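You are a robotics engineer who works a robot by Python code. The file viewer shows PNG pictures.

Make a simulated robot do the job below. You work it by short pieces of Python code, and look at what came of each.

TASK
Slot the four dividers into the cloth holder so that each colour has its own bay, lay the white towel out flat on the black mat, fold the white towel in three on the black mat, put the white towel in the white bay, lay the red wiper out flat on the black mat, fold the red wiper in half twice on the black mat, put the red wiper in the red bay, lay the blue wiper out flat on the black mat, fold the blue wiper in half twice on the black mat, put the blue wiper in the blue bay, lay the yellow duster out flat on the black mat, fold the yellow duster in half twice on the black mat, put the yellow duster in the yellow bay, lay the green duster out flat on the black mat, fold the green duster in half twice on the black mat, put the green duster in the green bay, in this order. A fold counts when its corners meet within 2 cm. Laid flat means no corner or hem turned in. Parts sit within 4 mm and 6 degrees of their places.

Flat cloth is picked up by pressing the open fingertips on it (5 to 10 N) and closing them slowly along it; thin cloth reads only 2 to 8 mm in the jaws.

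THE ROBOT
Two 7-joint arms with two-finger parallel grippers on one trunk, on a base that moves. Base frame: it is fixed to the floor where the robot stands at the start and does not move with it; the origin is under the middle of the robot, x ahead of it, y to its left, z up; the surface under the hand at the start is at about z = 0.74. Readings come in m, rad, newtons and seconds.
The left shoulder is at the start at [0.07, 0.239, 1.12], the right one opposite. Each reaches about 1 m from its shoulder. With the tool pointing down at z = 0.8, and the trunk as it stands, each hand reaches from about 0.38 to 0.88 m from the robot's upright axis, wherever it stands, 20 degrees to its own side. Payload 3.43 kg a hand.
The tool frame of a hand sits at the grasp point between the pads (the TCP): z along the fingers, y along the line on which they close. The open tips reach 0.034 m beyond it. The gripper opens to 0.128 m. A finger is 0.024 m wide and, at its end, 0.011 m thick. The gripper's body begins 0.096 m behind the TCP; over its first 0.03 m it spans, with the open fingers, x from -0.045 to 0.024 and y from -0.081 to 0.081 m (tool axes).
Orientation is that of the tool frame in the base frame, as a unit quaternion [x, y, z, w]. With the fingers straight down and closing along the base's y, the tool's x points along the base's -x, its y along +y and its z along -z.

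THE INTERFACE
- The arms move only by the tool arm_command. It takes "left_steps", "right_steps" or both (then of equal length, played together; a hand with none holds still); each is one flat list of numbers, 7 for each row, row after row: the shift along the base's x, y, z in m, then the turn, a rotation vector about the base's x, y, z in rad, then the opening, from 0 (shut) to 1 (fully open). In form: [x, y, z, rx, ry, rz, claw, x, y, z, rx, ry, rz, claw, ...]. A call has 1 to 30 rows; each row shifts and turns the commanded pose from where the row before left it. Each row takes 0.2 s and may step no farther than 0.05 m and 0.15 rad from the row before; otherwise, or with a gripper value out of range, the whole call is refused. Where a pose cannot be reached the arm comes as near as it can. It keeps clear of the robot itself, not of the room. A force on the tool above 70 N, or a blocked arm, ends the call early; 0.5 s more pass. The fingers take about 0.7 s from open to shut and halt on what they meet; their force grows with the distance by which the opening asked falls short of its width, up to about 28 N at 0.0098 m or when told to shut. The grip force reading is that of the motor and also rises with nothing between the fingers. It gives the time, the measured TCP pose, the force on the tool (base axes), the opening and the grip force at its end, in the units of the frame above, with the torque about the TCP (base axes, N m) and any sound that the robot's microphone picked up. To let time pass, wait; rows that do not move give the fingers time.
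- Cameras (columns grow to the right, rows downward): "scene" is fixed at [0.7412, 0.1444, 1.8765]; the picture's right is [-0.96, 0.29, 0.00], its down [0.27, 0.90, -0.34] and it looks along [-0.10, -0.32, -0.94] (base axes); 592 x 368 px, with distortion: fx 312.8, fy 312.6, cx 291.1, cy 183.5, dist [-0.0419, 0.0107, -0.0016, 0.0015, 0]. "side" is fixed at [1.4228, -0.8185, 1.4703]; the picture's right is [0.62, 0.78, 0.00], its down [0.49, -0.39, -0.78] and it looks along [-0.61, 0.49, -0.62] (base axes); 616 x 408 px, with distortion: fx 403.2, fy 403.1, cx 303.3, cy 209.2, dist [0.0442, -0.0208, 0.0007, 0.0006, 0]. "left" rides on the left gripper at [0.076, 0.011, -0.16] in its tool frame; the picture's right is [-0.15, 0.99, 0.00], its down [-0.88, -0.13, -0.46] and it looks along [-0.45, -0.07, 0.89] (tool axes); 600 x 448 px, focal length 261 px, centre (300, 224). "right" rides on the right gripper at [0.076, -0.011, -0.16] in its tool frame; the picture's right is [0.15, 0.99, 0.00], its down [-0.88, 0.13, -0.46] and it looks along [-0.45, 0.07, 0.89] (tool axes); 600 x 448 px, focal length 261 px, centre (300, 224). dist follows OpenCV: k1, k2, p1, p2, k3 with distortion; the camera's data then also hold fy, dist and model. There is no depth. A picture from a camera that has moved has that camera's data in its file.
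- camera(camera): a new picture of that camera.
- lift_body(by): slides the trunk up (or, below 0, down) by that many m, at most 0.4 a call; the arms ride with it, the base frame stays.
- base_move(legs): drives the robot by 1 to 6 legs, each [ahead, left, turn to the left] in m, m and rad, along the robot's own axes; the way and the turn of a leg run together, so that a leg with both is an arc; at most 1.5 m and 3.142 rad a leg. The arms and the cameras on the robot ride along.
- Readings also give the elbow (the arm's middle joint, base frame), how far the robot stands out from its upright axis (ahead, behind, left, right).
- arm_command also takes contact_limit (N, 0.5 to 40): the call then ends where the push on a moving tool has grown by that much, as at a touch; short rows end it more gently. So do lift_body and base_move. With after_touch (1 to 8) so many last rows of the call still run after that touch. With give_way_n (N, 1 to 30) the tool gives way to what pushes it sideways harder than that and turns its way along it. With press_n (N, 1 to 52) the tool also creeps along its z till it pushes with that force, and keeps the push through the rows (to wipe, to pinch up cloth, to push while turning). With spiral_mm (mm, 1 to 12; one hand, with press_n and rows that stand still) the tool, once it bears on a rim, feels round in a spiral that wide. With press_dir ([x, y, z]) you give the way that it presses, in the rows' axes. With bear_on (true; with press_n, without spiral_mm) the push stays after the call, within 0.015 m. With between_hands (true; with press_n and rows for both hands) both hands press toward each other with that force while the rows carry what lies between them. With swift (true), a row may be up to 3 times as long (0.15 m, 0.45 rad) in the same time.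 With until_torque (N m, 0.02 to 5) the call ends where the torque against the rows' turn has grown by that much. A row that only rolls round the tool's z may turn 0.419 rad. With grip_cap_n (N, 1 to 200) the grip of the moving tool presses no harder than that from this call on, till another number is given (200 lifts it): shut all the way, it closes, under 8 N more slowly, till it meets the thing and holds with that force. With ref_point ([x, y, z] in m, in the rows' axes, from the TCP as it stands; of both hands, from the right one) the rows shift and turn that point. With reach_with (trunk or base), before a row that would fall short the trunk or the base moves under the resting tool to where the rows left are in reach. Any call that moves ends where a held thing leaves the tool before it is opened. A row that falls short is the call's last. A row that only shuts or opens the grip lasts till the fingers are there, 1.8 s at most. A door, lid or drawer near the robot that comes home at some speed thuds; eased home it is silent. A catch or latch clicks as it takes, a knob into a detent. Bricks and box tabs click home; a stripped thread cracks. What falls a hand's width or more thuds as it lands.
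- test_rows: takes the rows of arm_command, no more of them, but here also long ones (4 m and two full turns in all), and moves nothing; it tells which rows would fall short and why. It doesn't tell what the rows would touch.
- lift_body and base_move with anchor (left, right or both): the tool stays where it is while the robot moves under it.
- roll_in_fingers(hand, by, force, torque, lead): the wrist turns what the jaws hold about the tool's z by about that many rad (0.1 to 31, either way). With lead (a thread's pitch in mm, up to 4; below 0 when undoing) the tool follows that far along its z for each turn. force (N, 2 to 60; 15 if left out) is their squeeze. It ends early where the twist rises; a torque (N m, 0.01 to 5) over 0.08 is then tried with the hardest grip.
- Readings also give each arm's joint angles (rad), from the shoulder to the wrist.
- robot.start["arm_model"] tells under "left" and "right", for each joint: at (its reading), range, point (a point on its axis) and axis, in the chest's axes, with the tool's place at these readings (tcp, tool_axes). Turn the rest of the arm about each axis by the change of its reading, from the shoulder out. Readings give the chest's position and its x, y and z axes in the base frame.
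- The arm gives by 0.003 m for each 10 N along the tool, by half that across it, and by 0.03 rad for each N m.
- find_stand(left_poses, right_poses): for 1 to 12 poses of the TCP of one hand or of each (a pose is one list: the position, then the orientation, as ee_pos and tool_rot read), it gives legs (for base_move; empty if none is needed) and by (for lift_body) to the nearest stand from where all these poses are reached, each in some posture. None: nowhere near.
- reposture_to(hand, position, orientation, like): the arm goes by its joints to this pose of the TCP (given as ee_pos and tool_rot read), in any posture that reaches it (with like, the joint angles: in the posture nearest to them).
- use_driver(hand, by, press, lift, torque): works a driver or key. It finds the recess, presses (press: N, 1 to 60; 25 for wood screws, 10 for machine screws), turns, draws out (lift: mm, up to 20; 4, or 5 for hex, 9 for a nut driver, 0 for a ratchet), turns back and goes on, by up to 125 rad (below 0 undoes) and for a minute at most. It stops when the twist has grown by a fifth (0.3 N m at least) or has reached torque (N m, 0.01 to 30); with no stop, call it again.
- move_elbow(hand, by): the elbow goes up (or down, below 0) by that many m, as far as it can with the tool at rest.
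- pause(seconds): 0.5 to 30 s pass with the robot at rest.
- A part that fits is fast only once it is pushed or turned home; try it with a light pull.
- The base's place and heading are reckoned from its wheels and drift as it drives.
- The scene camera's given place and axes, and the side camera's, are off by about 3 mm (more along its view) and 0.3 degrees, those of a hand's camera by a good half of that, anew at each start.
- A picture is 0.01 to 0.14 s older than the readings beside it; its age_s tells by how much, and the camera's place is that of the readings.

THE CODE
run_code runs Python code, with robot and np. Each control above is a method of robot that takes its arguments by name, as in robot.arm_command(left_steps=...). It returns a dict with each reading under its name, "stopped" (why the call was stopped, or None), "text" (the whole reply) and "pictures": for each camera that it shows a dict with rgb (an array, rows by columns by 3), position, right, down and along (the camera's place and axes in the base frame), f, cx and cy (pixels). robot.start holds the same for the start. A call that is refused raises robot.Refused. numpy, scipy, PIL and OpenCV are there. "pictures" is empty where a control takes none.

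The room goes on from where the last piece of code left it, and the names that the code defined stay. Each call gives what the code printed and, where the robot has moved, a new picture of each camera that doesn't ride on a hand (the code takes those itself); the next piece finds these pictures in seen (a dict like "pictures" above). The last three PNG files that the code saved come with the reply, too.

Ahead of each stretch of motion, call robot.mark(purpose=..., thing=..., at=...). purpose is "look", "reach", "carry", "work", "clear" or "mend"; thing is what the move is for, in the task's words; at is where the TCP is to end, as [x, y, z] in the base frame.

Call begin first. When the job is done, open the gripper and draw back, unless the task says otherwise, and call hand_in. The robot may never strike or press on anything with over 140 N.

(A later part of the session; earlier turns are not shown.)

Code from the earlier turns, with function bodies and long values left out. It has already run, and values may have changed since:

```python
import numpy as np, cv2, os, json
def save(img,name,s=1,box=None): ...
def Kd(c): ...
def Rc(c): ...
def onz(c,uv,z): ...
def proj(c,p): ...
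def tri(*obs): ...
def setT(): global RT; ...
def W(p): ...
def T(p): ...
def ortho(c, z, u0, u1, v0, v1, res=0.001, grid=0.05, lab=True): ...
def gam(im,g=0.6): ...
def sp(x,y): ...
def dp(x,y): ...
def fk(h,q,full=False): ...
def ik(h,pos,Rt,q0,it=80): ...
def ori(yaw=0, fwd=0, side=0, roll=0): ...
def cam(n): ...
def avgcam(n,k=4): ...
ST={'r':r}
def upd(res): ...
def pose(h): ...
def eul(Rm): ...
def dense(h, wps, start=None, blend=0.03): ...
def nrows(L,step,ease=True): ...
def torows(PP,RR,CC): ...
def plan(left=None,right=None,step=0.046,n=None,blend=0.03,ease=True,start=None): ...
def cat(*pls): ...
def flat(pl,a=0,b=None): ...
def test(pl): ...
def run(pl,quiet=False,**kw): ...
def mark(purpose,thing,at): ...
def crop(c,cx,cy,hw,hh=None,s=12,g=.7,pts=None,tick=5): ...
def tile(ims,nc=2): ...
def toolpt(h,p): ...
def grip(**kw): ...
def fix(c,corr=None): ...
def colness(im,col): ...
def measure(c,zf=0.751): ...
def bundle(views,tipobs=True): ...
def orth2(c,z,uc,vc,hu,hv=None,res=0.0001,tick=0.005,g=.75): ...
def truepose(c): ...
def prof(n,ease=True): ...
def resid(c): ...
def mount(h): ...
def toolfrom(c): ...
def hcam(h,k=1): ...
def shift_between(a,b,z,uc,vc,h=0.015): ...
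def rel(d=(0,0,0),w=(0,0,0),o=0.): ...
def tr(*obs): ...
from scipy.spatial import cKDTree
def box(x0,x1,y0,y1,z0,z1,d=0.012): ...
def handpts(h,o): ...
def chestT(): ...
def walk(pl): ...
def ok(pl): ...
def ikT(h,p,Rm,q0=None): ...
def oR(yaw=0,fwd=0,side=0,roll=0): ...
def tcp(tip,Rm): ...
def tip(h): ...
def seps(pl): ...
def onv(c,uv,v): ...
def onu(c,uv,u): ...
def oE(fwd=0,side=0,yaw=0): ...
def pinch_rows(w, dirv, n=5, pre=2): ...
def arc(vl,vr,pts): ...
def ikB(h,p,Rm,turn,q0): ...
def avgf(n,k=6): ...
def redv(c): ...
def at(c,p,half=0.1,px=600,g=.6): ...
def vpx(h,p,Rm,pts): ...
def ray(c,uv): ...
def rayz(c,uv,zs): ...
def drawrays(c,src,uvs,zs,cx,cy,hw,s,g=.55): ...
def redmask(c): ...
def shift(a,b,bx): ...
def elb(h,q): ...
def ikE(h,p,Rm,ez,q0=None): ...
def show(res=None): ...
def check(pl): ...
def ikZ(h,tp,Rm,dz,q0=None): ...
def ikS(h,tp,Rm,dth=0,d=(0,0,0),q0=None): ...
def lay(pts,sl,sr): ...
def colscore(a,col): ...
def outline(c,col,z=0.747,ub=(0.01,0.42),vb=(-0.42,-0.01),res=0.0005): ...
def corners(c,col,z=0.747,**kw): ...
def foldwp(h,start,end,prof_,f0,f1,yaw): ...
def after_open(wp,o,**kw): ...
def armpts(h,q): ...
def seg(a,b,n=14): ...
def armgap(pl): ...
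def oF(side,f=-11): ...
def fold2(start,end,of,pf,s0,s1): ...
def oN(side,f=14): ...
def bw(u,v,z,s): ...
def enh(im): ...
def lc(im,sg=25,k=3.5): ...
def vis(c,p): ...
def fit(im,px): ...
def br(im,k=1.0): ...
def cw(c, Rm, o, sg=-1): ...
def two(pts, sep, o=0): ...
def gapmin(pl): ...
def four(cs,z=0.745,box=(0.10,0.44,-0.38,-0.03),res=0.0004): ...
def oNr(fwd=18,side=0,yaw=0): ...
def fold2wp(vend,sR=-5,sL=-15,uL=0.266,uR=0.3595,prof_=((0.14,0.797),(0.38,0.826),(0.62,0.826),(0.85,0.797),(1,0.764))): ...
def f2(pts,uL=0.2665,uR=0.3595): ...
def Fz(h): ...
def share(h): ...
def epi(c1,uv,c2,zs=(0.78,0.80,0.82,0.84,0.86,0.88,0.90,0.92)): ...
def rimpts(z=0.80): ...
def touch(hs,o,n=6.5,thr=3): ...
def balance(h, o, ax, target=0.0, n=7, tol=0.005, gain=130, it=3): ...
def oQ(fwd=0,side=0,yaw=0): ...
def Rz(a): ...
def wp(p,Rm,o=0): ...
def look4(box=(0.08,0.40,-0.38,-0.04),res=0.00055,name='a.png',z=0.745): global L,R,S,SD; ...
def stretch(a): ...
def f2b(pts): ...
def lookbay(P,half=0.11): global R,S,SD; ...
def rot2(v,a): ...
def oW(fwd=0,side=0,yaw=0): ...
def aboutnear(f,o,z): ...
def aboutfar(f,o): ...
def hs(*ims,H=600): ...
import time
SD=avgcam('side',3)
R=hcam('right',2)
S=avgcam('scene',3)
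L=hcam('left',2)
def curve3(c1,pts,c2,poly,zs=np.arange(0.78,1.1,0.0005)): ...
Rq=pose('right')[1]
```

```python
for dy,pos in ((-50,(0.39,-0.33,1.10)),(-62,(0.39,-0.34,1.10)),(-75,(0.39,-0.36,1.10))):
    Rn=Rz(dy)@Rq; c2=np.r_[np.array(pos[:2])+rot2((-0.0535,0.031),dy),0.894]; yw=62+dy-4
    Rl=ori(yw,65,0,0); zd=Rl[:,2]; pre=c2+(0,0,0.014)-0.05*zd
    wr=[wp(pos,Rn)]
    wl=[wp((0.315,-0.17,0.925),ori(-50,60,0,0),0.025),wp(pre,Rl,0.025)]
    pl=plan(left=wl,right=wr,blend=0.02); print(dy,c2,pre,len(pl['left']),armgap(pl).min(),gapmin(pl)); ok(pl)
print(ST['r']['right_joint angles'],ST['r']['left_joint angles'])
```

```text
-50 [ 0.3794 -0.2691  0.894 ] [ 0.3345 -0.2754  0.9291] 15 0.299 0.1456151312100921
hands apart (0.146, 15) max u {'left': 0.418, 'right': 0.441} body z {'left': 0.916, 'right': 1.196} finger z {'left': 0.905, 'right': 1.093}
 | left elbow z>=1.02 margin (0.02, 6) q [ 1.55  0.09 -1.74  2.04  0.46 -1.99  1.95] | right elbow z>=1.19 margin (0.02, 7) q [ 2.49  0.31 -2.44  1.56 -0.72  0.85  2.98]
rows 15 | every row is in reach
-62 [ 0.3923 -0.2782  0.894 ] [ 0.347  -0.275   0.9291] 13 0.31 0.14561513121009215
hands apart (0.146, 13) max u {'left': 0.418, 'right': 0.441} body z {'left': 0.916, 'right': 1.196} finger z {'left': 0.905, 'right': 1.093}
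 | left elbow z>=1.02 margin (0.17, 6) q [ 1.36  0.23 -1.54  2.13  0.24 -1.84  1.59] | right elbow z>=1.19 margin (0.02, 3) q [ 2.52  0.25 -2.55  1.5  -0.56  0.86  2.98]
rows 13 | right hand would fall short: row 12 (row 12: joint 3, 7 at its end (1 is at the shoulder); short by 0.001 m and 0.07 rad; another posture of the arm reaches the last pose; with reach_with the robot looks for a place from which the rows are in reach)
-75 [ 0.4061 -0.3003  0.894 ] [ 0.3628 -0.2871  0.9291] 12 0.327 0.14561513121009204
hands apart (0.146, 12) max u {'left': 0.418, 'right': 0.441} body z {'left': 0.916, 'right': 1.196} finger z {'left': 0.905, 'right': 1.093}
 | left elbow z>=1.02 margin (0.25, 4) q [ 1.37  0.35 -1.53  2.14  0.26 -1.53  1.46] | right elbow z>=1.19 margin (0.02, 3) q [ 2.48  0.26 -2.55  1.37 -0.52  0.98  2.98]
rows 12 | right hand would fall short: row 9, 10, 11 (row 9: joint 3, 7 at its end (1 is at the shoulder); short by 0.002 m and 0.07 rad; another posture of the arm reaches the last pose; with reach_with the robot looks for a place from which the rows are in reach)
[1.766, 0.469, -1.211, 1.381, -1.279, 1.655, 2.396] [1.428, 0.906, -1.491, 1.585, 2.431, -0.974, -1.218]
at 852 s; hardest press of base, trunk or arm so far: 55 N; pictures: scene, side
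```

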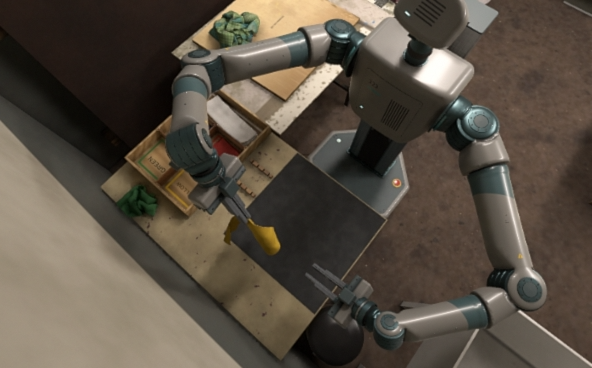

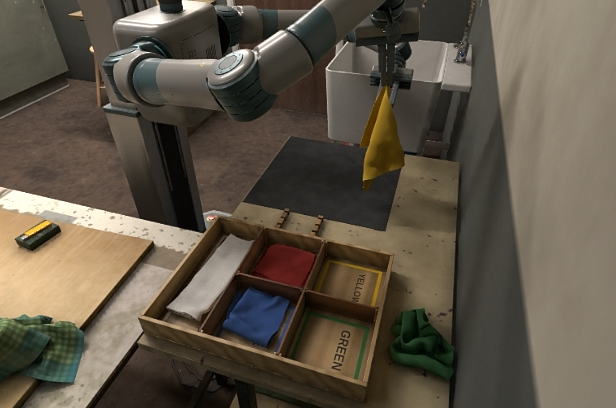

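```python
dy=-40; pos=(0.40,-0.325,1.10)
Rn=Rz(dy)@Rq; c2=np.r_[np.array(pos[:2])+rot2((-0.0535,0.031),dy),0.894]
Rl=ori(13,58,0,0); zd=Rl[:,2]; pre=c2+(0,0,0.012)-0.05*zd
wr=[wp(pos,Rn)]
wl=[wp((0.30,-0.15,0.925),ori(-55,58,0,0),0.025),wp((0.30,-0.235,0.93),ori(-15,58,0,0),0.025),wp(pre,Rl,0.025)]
pl=plan(left=wl,right=wr,blend=0.025); print(c2,pre,len(pl['left']),armgap(pl).min(),gapmin(pl))
if ok(pl):
    mark('reach','yellow duster',wl[-1][0])
    run(pl,quiet=True); upd(robot.pause(seconds=1.5)); print(tip('right'),tip('left'),ST['r']['right_joint angles'],ST['r']['left_joint angles'])
    SD=avgcam('side',3); R=hcam('right',2); S=avgcam('scene',3); L=hcam('left',2)
    save(hs(crop(R,320,140,80,s=5,g=.6,tick=10),crop(L,305,190,80,80,s=5,g=.6,tick=10),H=800),'a.png')
    save(hs(lc(crop(SD,395,140,40,58,s=8,g=.6,tick=10),60,1.5),lc(crop(S,250,240,36,36,s=13,g=.6),60,1.5),H=900),'b.png')
```

```text
[ 0.3789 -0.2669  0.894 ] [ 0.3376 -0.2764  0.9325] 15 0.281 0.12999677715944405
hands apart (0.13, 15) max u {'left': 0.418, 'right': 0.45} body z {'left': 0.92, 'right': 1.196} finger z {'left': 0.905, 'right': 1.093}
 | left elbow z>=1.06 margin (0.02, 6) q [ 1.57  0.07 -1.66  1.96  0.63 -1.99  1.96] | right elbow z>=1.19 margin (0.02, 7) q [ 2.21  0.48 -1.96  1.48 -1.08  1.14  2.98]
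rows 15 | every row is in reach
[ 0.4014 -0.3263  1.0985] [ 0.3377 -0.2781  0.9327] [2.155, 0.492, -1.866, 1.491, -1.15, 1.203, 3.026] [1.593, 0.065, -1.677, 1.967, 0.653, -1.976, 1.986]
at 859 s; hardest press of base, trunk or arm so far: 55 N; pictures: scene, side, a.png, b.png
```

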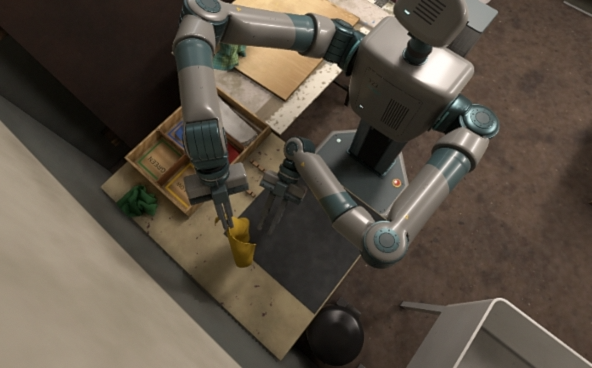

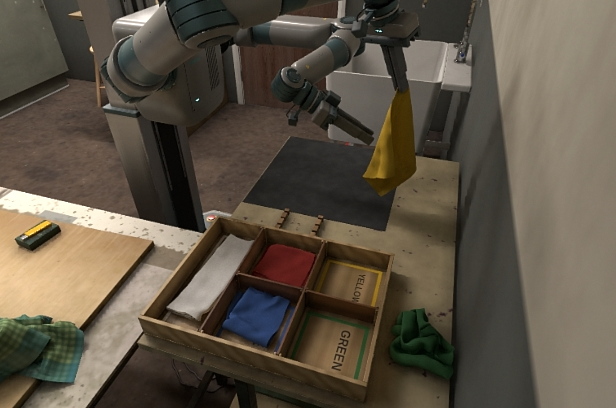

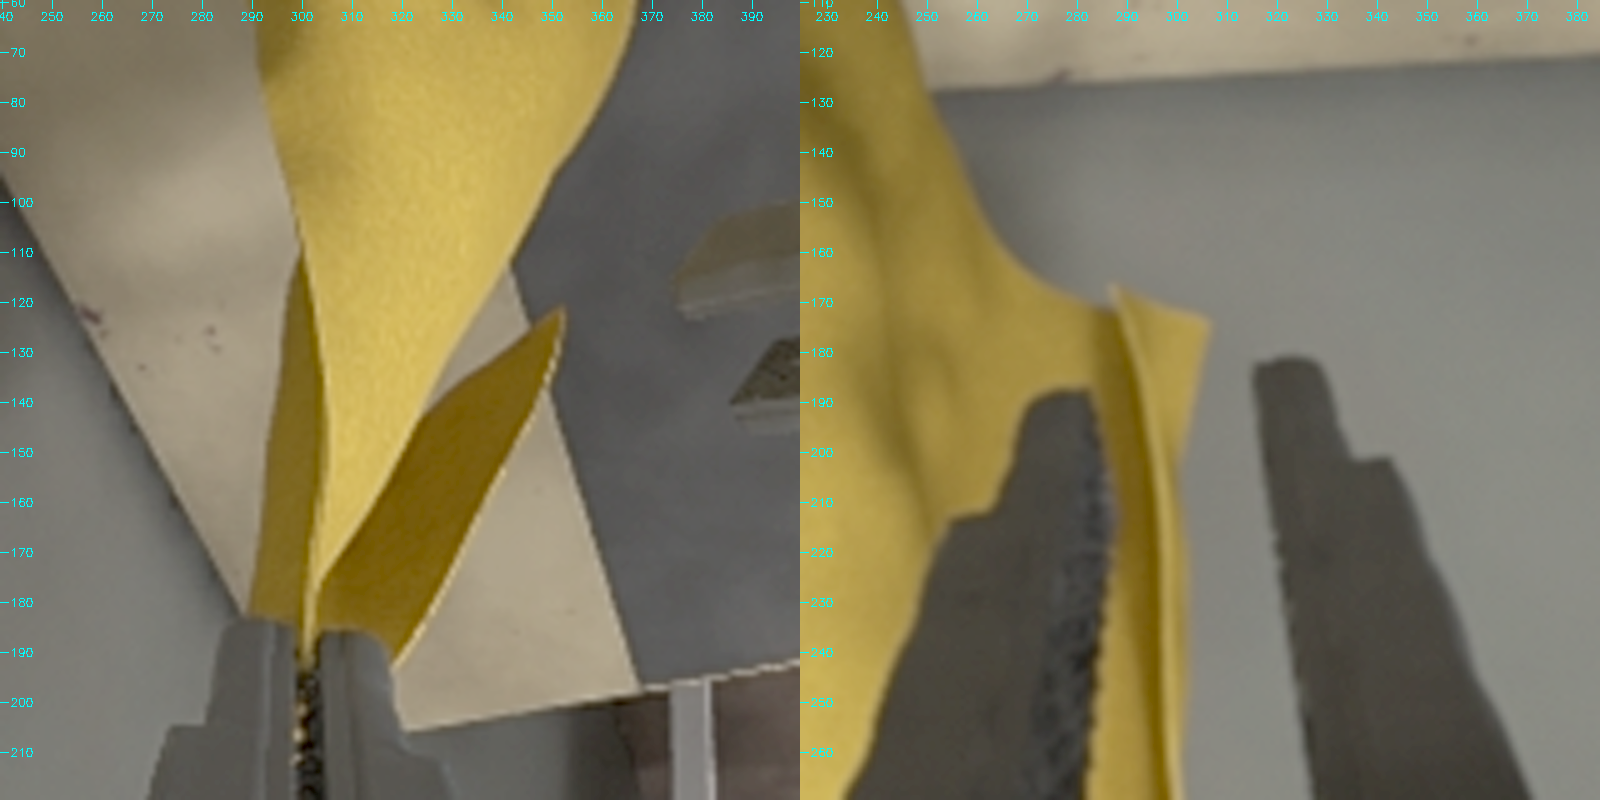

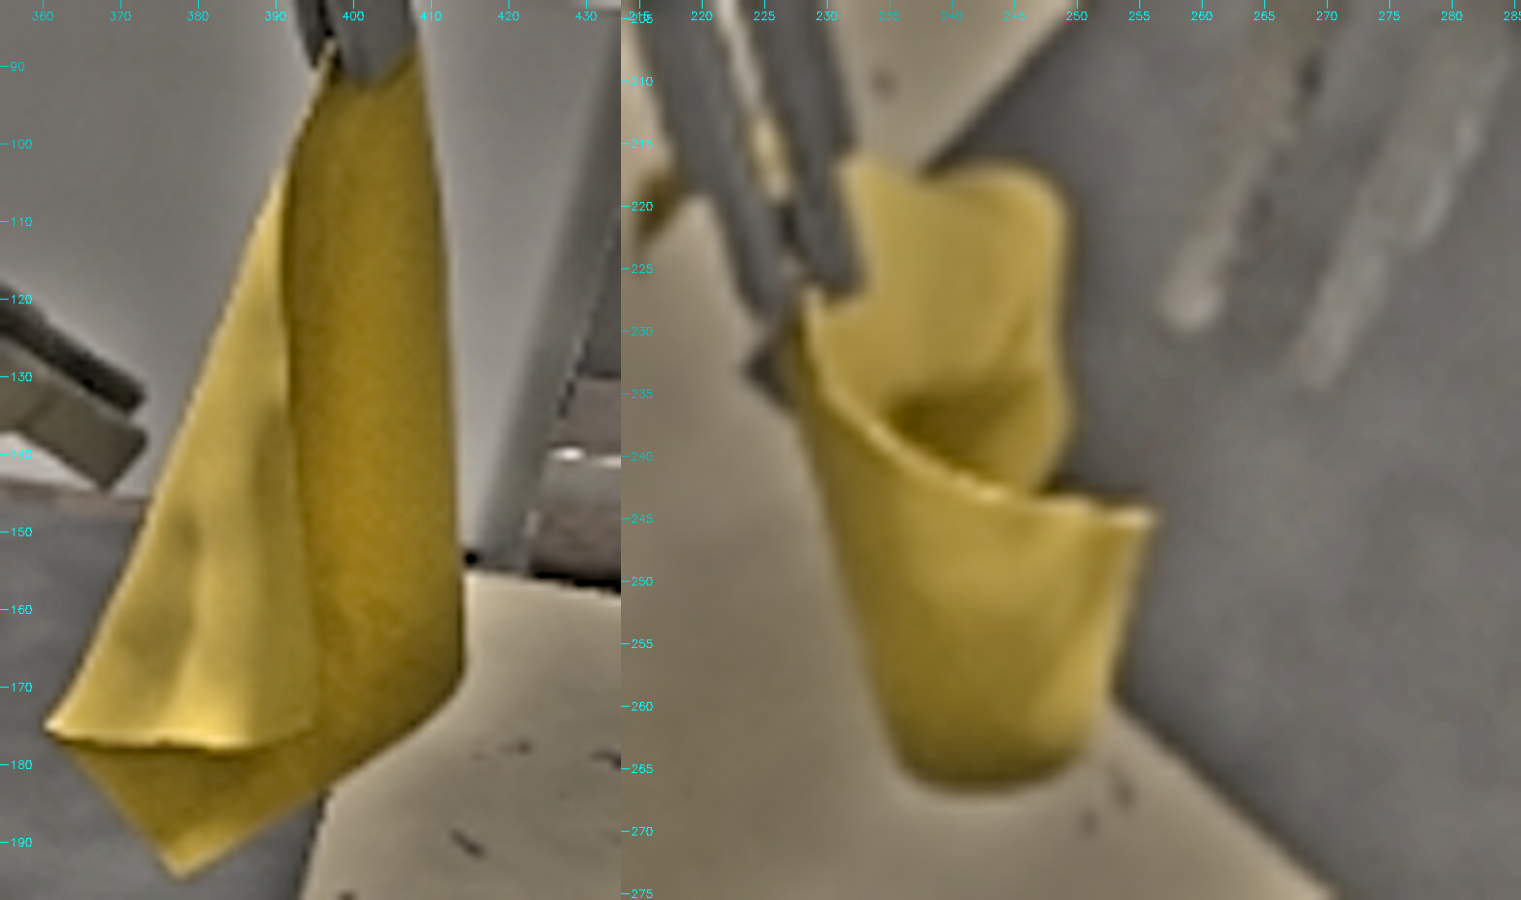

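```python
print('C2',tr((R,(352,121)),(S,(256,245)),(L,(287.5,166.5))))
print(curve3(L,[(287.5,166.5),(291,176),(294,190),(296,205),(297,220),(298,250)],R,[(352,121),(350,136),(344,148),(336,164),(327,180),(319,192)],zs=np.arange(0.86,1.0,0.0002)))
time.sleep(1.5)
R=hcam('right',1); S=avgcam('scene',1); L=hcam('left',1); time.sleep(0.4); L2=hcam('left',1)
save(hs(crop(R,340,140,40,s=8,g=.6,tick=10),crop(L,300,195,40,s=8,g=.6,tick=10),crop(L2,300,195,40,s=8,g=.6,tick=10),H=640),'a.png')
```

```text
C2 (array([ 0.3844, -0.2776,  0.8917]), [2.14, 0.78, 1.32])
[[ 0.3822 -0.2792  0.892   2.2419]
 [ 0.382  -0.2769  0.9018  0.1829]
 [ 0.3824 -0.2757  0.9158  0.0733]
 [ 0.3827 -0.2755  0.9306  0.0801]
 [ 0.3865 -0.2758  0.9448  0.4281]
 [ 0.4031 -0.2762  0.974   6.5112]]
at 859 s; hardest press of base, trunk or arm so far: 55 N; pictures: a.png
```

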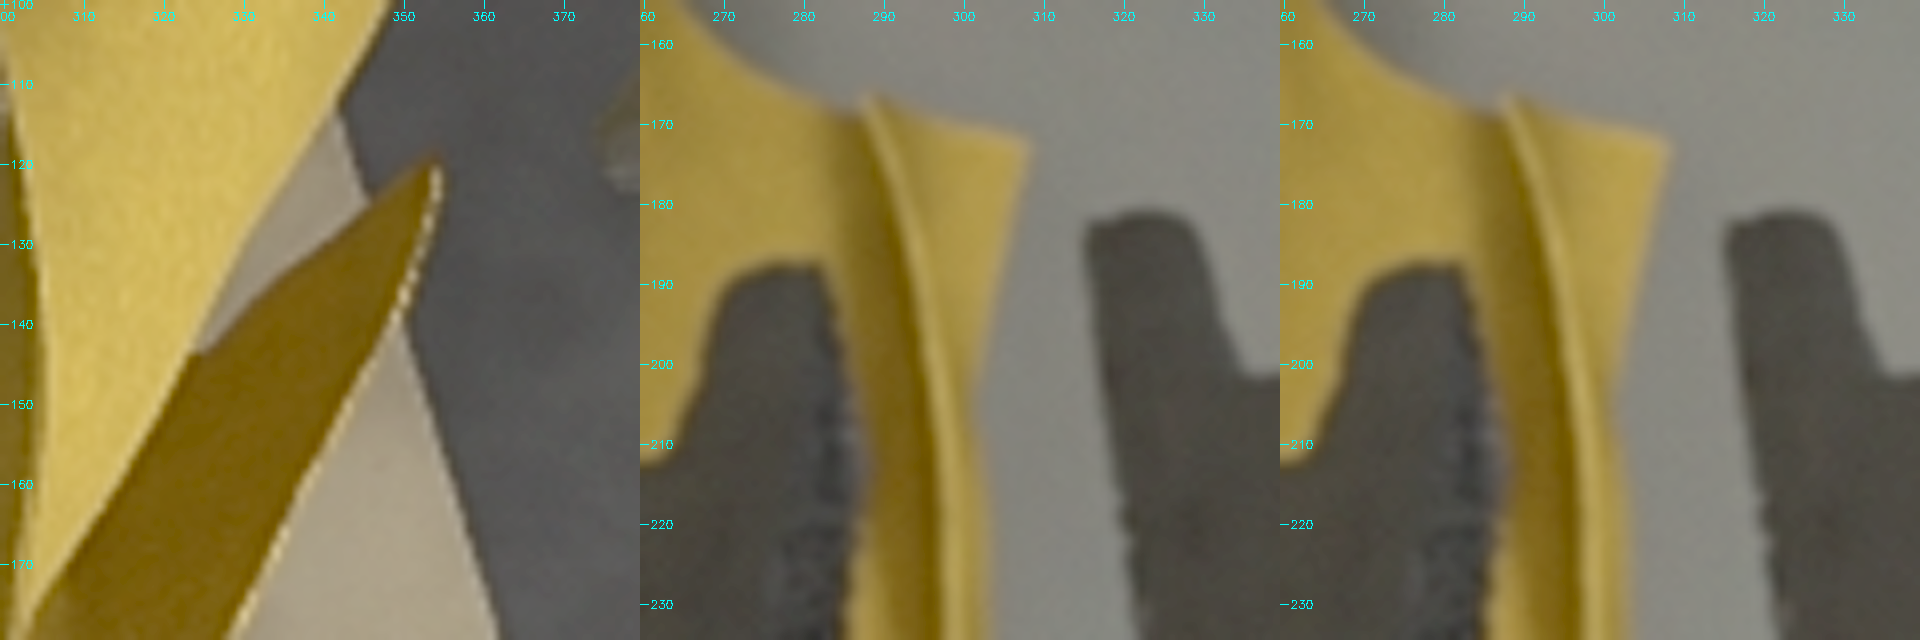

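```python
Rl=ori(14,61,0,0); zd=Rl[:,2]; t1=np.array([0.382,-0.2755,0.9095])+0.019*zd
wl=[wp(t1-0.035*zd,Rl,0.025),wp(t1,Rl,0.025)]
pl=plan(left=wl,step=0.02,blend=0.012); print(t1,len(pl['left']))
if ok(pl):
    mark('reach','yellow duster',wl[-1][0])
    run(pl,quiet=True); print(tip('left'))
    L=hcam('left',1); S=cam('scene'); R=hcam('right',1); SD=cam('side')
    save(hs(crop(L,305,200,40,s=8,g=.6),crop(S,250,242,32,32,s=10,g=.6),crop(R,340,135,45,s=8,g=.6),H=640),'a.png')
```

```text
[ 0.3981 -0.2715  0.9003] 5
hands apart (0.11, 5) max u {'left': 0.41, 'right': 0.453} body z {'left': 0.902, 'right': 1.195} finger z {'left': 0.89, 'right': 1.092}
 | left elbow z>=1.10 margin (0.04, 6) q [ 1.56  0.07 -1.77  1.8   0.54 -1.82  1.94]
rows 5 | every row is in reach
[ 0.398  -0.2696  0.9004]
at 862 s; hardest press of base, trunk or arm so far: 55 N; pictures: scene, side, a.png
```

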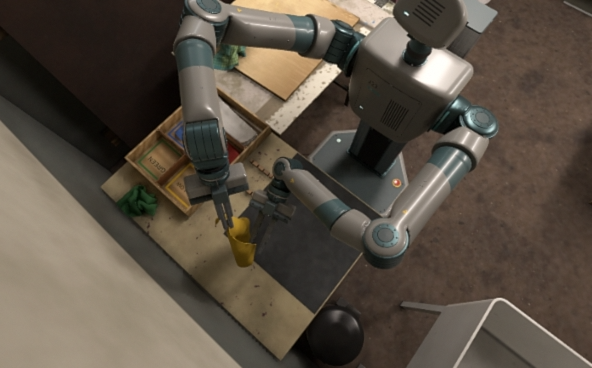

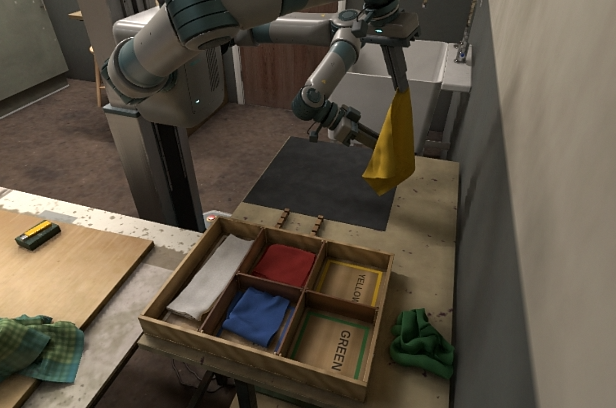

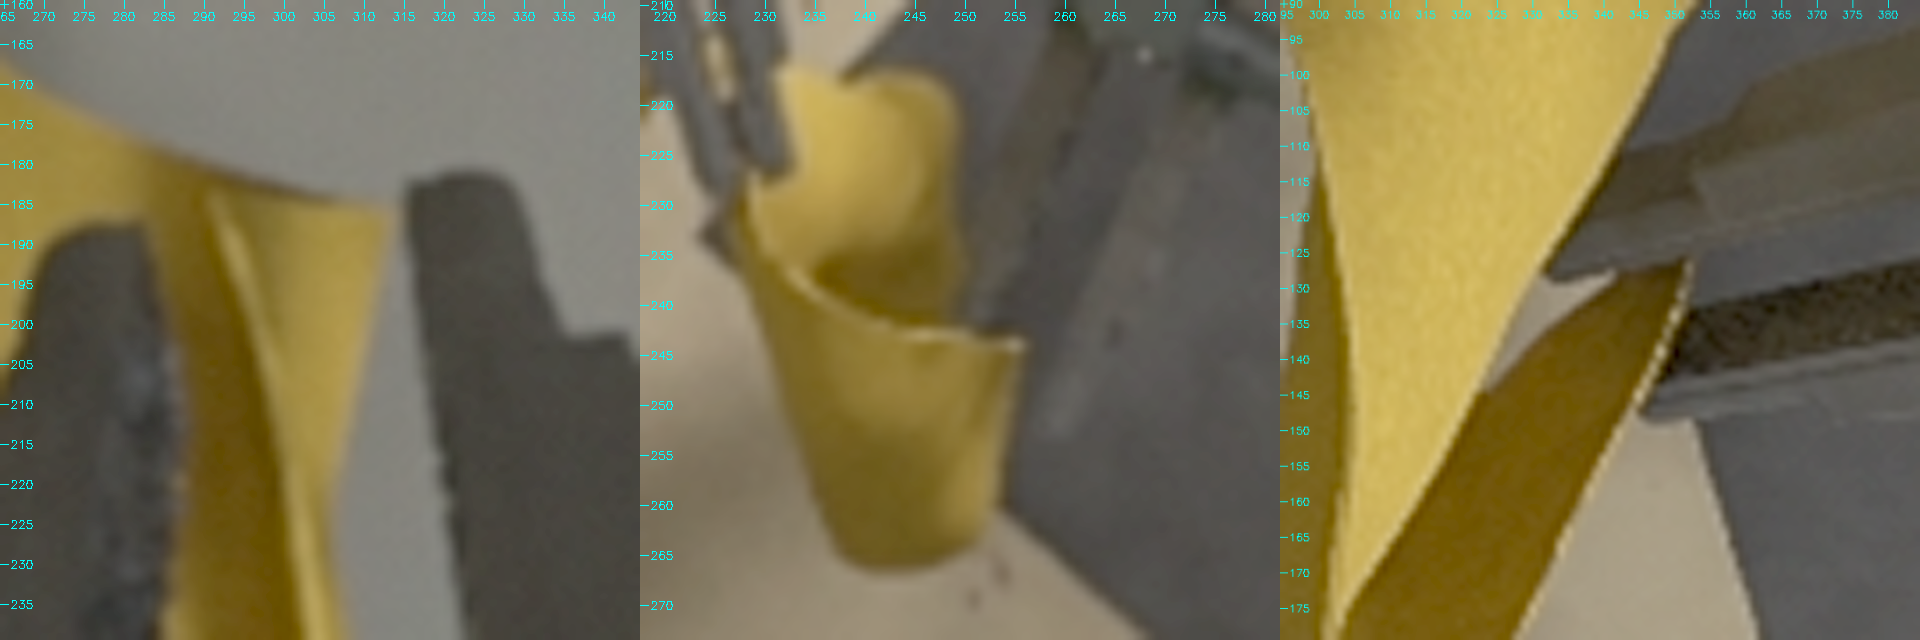

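```python
mark('work','yellow duster',pose('left')[0])
run({'left':[rel(0.002*zd,o=0.012),rel(o=0),rel(o=0)]},quiet=True)
print(ST['r']['left_opening'])
wl=[wp((0.385,-0.215,0.935),ori(-25,52,0,0)),wp((0.385,-0.16,0.985),oE(14,-28,10)),wp((0.392,-0.116,1.035),oE(20,2))]
wr=[wp((0.398,-0.322,1.085),ori(0,18,16,-262)),wp((0.395,-0.316,1.062),ori(0,19,10,-222)),wp((0.392,-0.309,1.038),oR(0,20,6))]
pl=plan(left=wl,right=wr,step=0.045,blend=0.03); print(len(pl['right']),armgap(pl).min(),gapmin(pl),seps(pl)); good=ok(pl)
L=hcam('left',1); R=hcam('right',1)
save(hs(crop(L,305,200,40,s=8,g=.6),crop(R,340,135,45,s=8,g=.6),H=640),'a.png')
```

```text
0.0022
19 0.204 0.07410356455750147 [0.206 0.204 0.199 0.194 0.191 0.187 0.185 0.181 0.176 0.172 0.17  0.168 0.167 0.167 0.169 0.172 0.177 0.183 0.19  0.193]
hands apart (0.074, 19) max u {'left': 0.428, 'right': 0.453} body z {'left': 0.902, 'right': 1.136} finger z {'left': 0.889, 'right': 1.032}
 | left elbow z>=1.13 margin (0.25, 6) q [ 2.25  0.37 -2.12  1.59  1.87 -1.19 -0.49] | right elbow z>=1.29 margin (0.02, 7) q [ 2.06  0.42 -1.82  1.57 -1.39  1.29  1.11]
rows 19 | every row is in reach
at 863 s; hardest press of base, trunk or arm so far: 55 N; pictures: scene, side, a.png
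```

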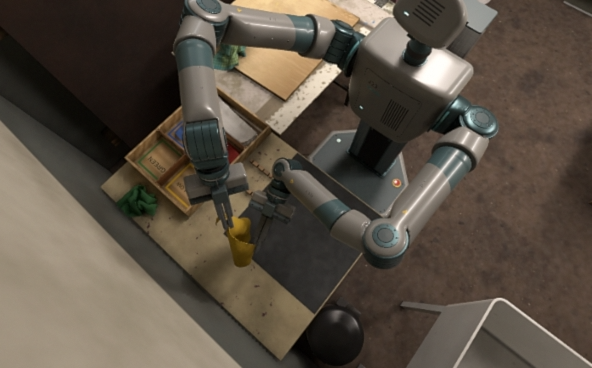

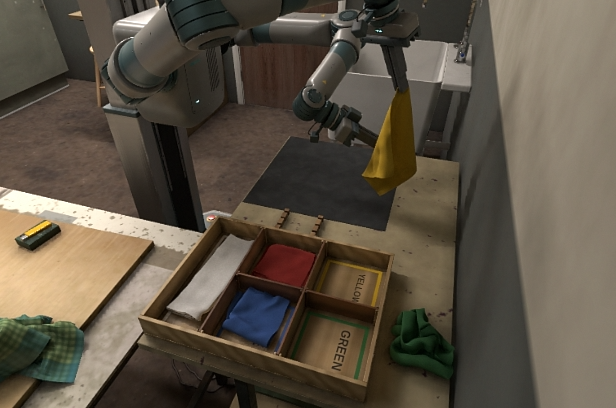

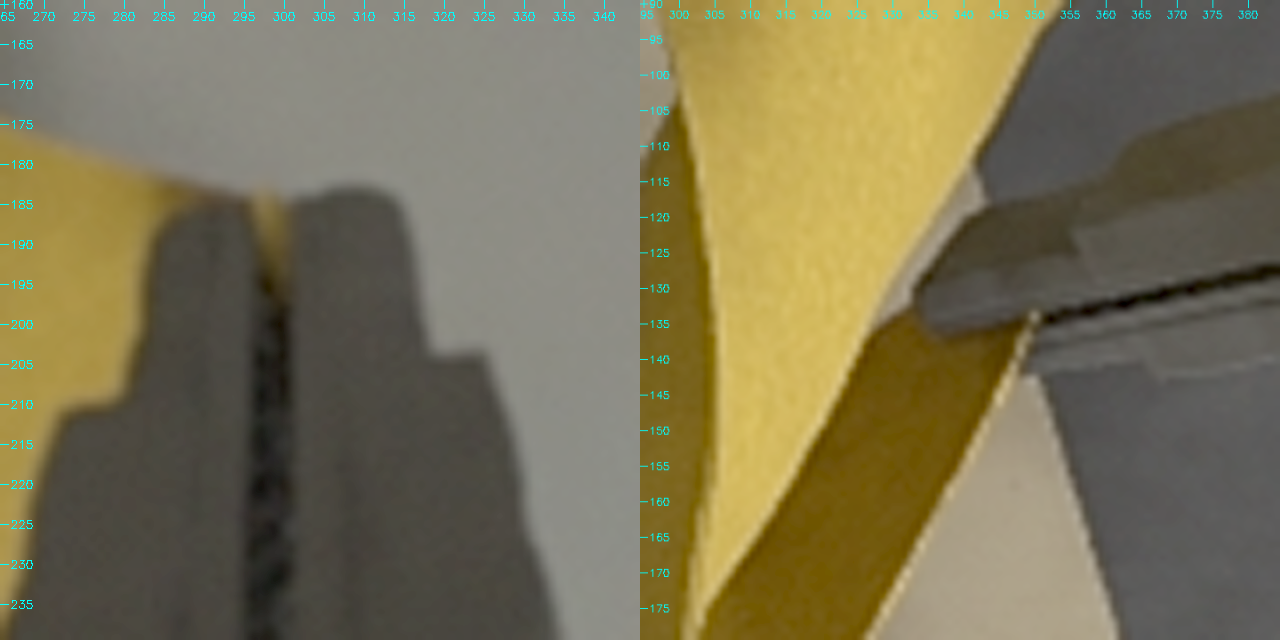

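```python
mark('work','yellow duster',wl[-1][0])
run(pl); print(tip('left'),tip('right'),ST['r']['right_joint angles'],ST['r']['left_joint angles'])
SD=avgcam('side',2); R=hcam('right',1); S=avgcam('scene',2); L=hcam('left',1)
save(np.hstack([gam(L['rgb'],.7),gam(R['rgb'],.7)]),'a.png',1.5)
save(hs(at(SD,(0.39,-0.22,0.92),0.2,900),at(S,(0.39,-0.22,0.92),0.15,900),H=800),'b.png')
```

```text
t 867.7 stopped None
left [ 0.3821 -0.1162  1.0672] ZYX [-88.94   1.67  19.96] F [0.7 0.3 0.7] M [-0.02  0.06  0.06] open 0.0022 gf 28.2 q [ 2.24  0.39 -2.11  1.62  1.85 -1.2  -0.46]
right [ 0.379  -0.3115  1.0701] ZYX [179.93  19.66  -6.21] F [ 0.6  0.4 -0.4] M [-0.    0.01 -0.02] open 0.0021 gf 27.8 q [ 2.04  0.43 -1.78  1.6  -1.42  1.32  1.13]
  >> left joints allow a turn about the tool's z of: [2.443, -3.665]
  >> right joints allow a turn about the tool's z of: [1.92, -4.014]
  >> hardest press of base, trunk or arm so far: 55 N
  >> stops so far: 1
elbows [0.09  0.138 1.348] [ 0.121 -0.63   1.283]
[ 0.3937 -0.1151  1.0353] [ 0.3904 -0.3078  1.0383] [2.037, 0.433, -1.775, 1.6, -1.422, 1.316, 1.134] [2.243, 0.389, -2.107, 1.616, 1.854, -1.196, -0.464]
at 868 s; hardest press of base, trunk or arm so far: 55 N; pictures: scene, side, a.png, b.png
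```

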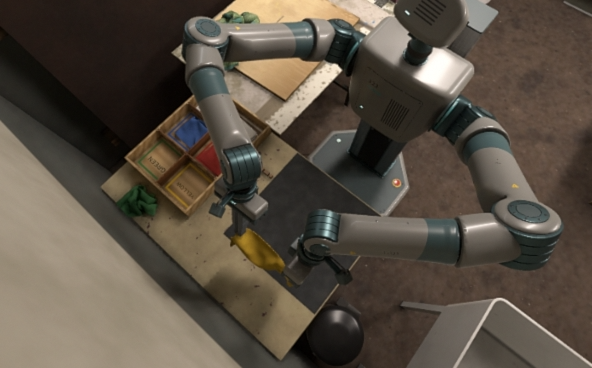

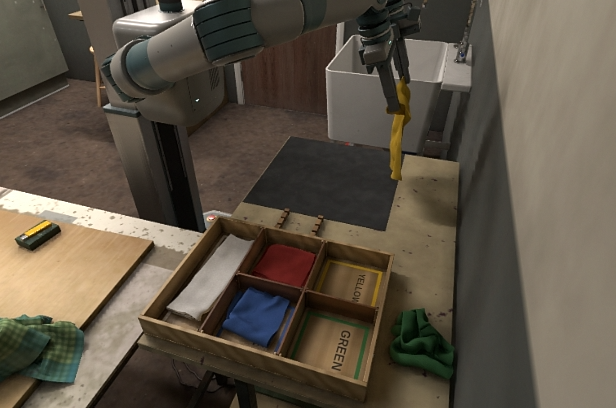

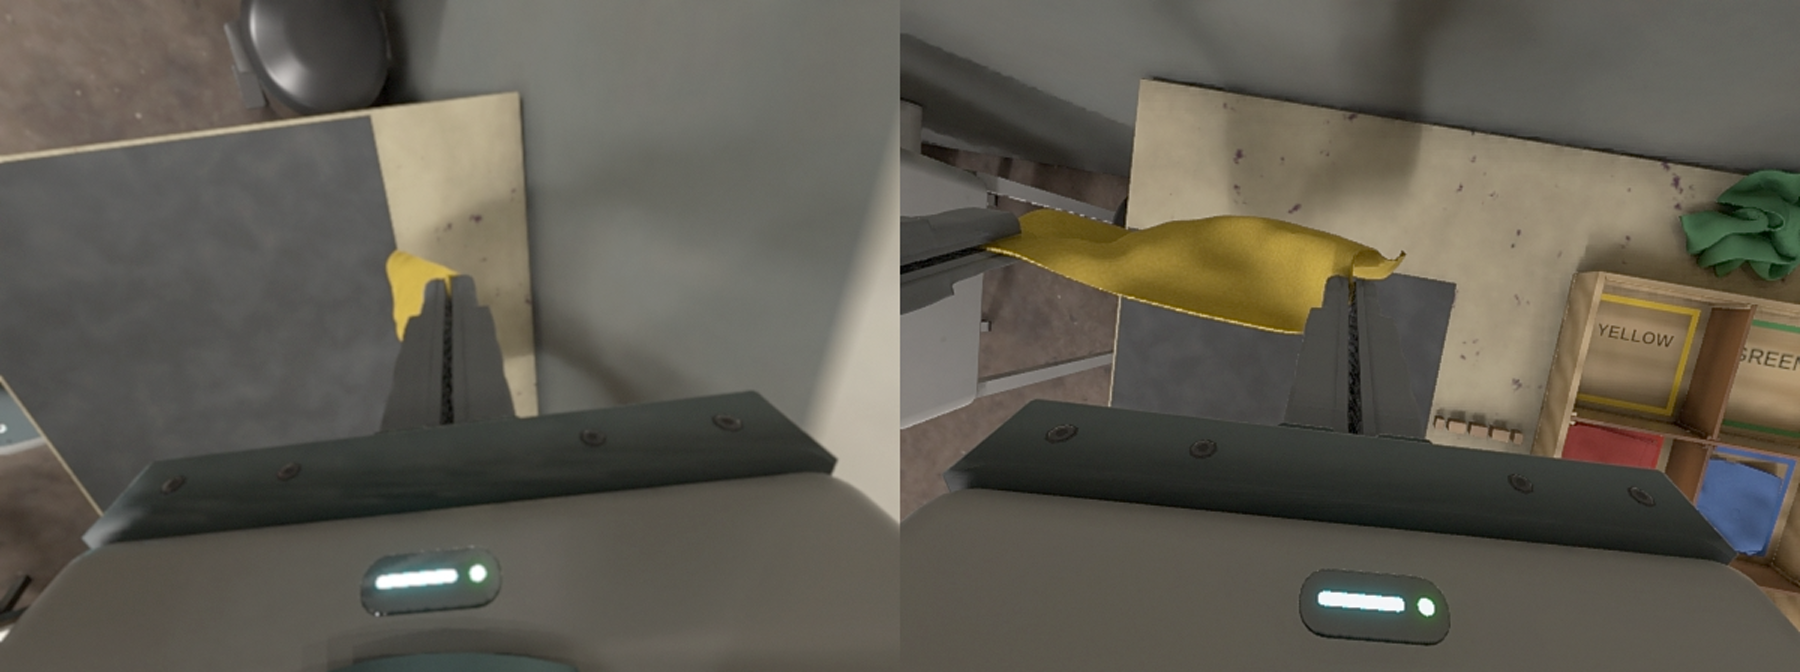

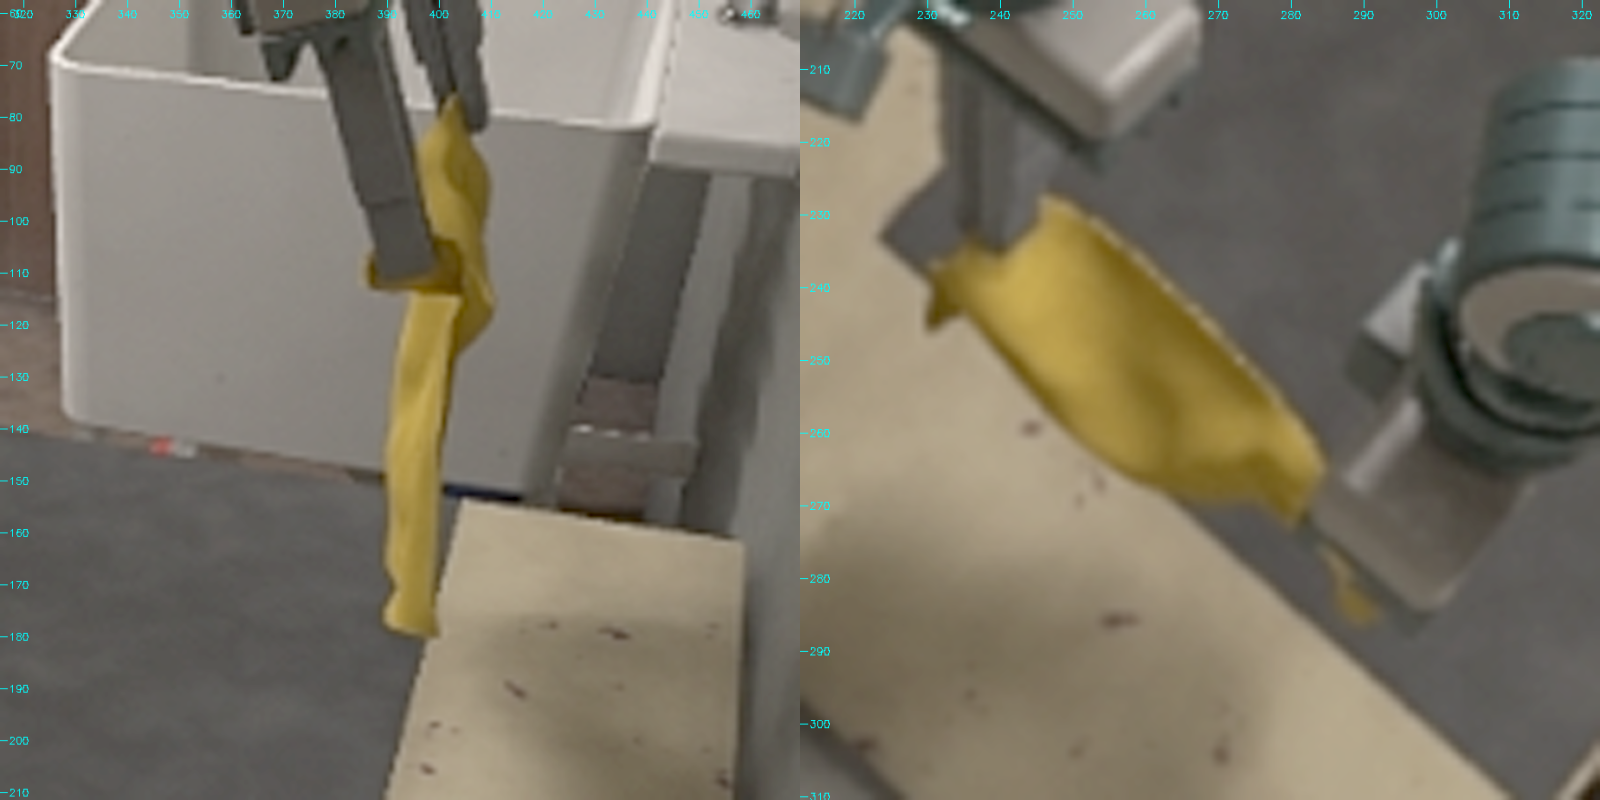

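```python
P=[(0.388,1.0,20),(0.348,0.958,20),(0.255,0.858,18),(0.188,0.789,14),(0.145,0.760,10)]
wl=[wp((u,-0.110,z),oE(f,3)) for u,z,f in P]
wr=[wp((u,-0.313,z+0.002),oR(0,f,5)) for u,z,f in P]
pl=plan(left=wl,right=wr,step=0.026); print(len(pl['right']),armgap(pl).min(),gapmin(pl))
if ok(pl) and gapmin(pl)>0.03:
    mark('carry','yellow duster',wr[-1][0])
    run(pl)
    look4(box=(0.08,0.44,-0.38,-0.03),res=0.00055,name='b.png')
    save(np.hstack([gam(L['rgb'],.7),gam(R['rgb'],.7)]),'a.png',1.5)
```

```text
16 0.205 0.07409798746020795
hands apart (0.074, 0) max u {'left': 0.428, 'right': 0.424} body z {'left': 0.871, 'right': 0.875} finger z {'left': 0.757, 'right': 0.759}
 | left elbow z>=1.24 margin (0.18, 4) q [ 1.96  0.35 -2.32  2.33  1.24 -1.    0.44] | right elbow z>=1.15 margin (0.19, 4) q [ 1.72  0.48 -2.02  2.32 -1.95  1.18  1.91]
rows 16 | every row is in reach
t 871.7 stopped None
left [ 0.1377 -0.1109  0.7933] ZYX [-89.72   2.96  10.13] F [-0.1 -1.1  0.3] M [ 0.03 -0.06  0.  ] open 0.0022 gf 27.9 q [ 1.88  0.42 -2.21  2.35  1.24 -1.12  0.4 ]
right [ 0.1396 -0.3152  0.7962] ZYX [179.91  10.2   -5.23] F [-0.8  1.5 -0.5] M [ 0.08 -0.04 -0.03] open 0.0021 gf 28.7 q [ 1.71  0.48 -2.    2.33 -1.95  1.19  1.91]
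  >> left joints allow a turn about the tool's z of: [3.491, -2.793]
  >> right joints allow a turn about the tool's z of: [1.222, -5.236]
  >> hardest press of base, trunk or arm so far: 55 N
  >> stops so far: 1
elbows [0.147 0.156 1.212] [ 0.148 -0.648  1.149]
at 872 s; hardest press of base, trunk or arm so far: 55 N; pictures: scene, side, b.png, a.png
```

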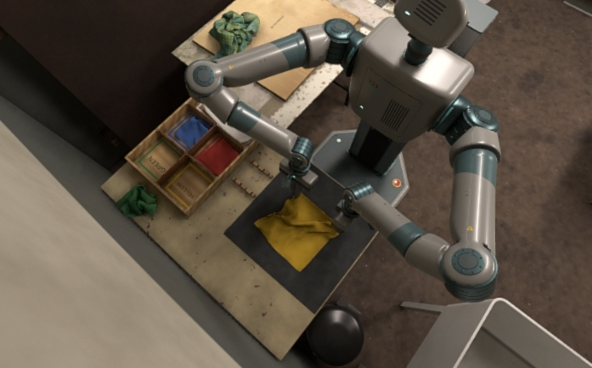

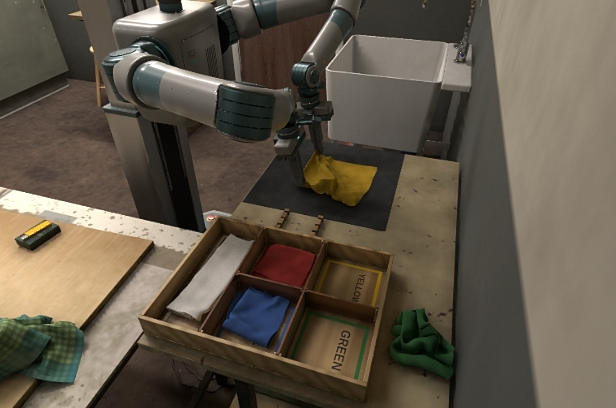

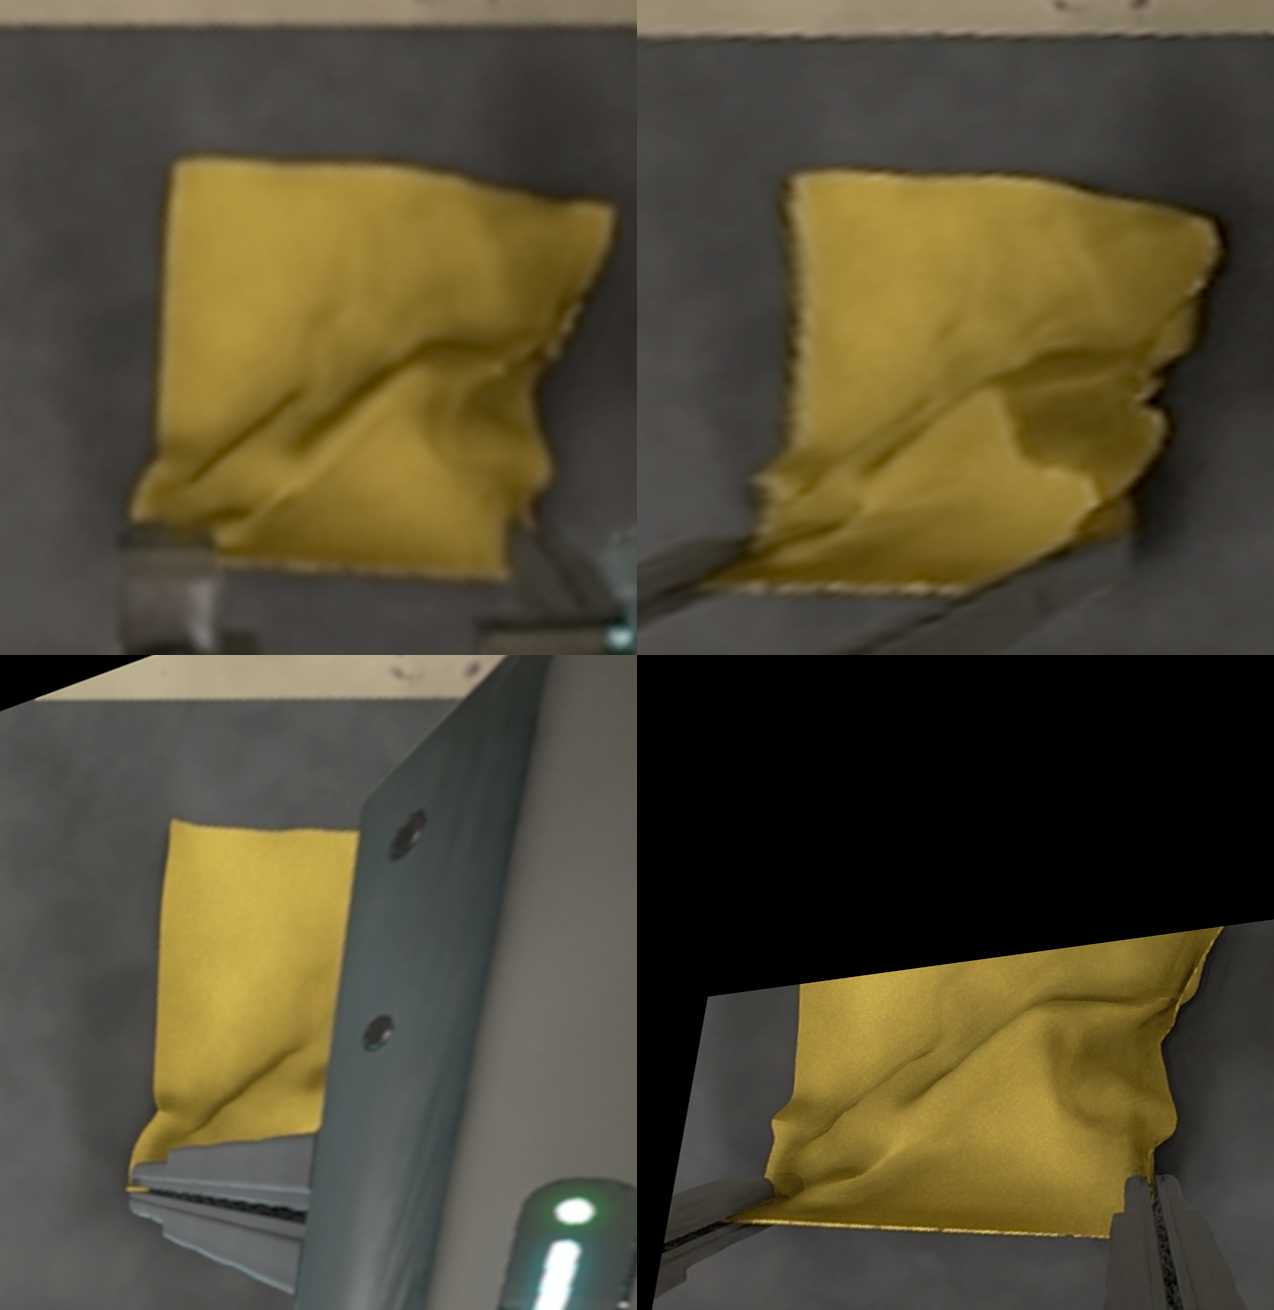

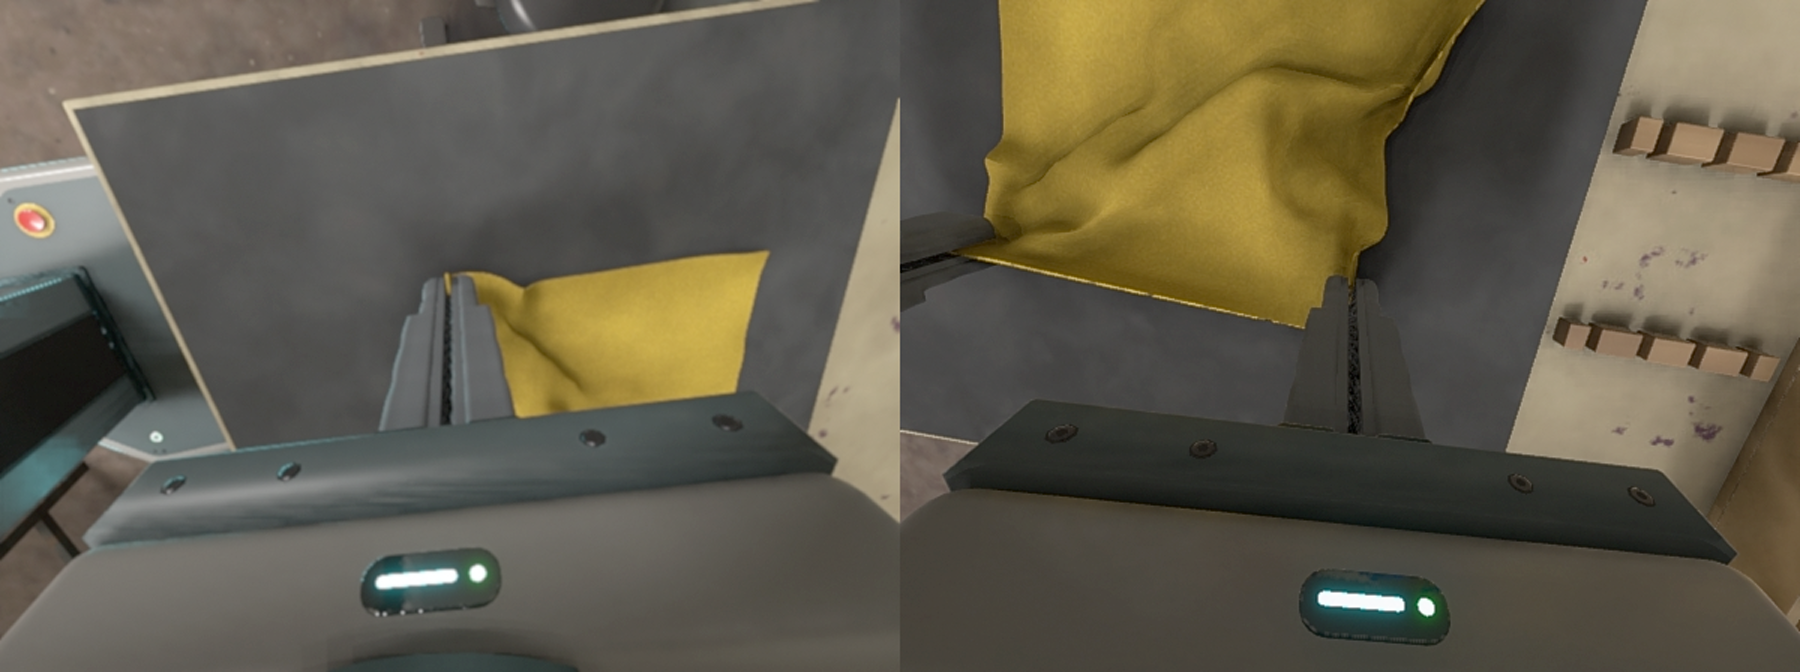

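```python
wl=[wp((0.122,-0.111,0.763),oE(4,3)),wp((0.099,-0.111,0.758),oE(-1,3))]
wr=[wp((0.116,-0.313,0.766),oR(0,3,5)),wp((0.088,-0.313,0.760),oR(0,-3,5))]
pl=plan(left=wl,right=wr,step=0.012); print(len(pl['right']),armgap(pl).min(),gapmin(pl))
if ok(pl) and gapmin(pl)>0.03:
    mark('work','yellow duster',wr[-1][0])
    run(pl,quiet=True); print(share('left')['F'],share('right')['F'])
    look4(box=(0.04,0.40,-0.38,-0.03),res=0.00055,name='b.png')
    save(hs(gam(R['rgb'],.7),at(SD,(0.21,-0.25,0.76),0.14,900),H=760),'a.png')
```

```text
8 0.208 0.0762748633957055
hands apart (0.076, 4) max u {'left': 0.203, 'right': 0.212} body z {'left': 0.871, 'right': 0.875} finger z {'left': 0.757, 'right': 0.758}
 | left elbow z>=1.21 margin (0.18, 4) q [ 1.87  0.43 -2.2   2.31  1.47 -1.07  0.25] | right elbow z>=1.14 margin (0.2, 4) q [ 1.7   0.49 -1.98  2.31 -1.69  1.14  1.8 ]
rows 8 | every row is in reach
[-0.4 -1.5  0. ] [-0.1  2.2 -0.5]
at 874 s; hardest press of base, trunk or arm so far: 55 N; pictures: scene, side, b.png, a.png
```

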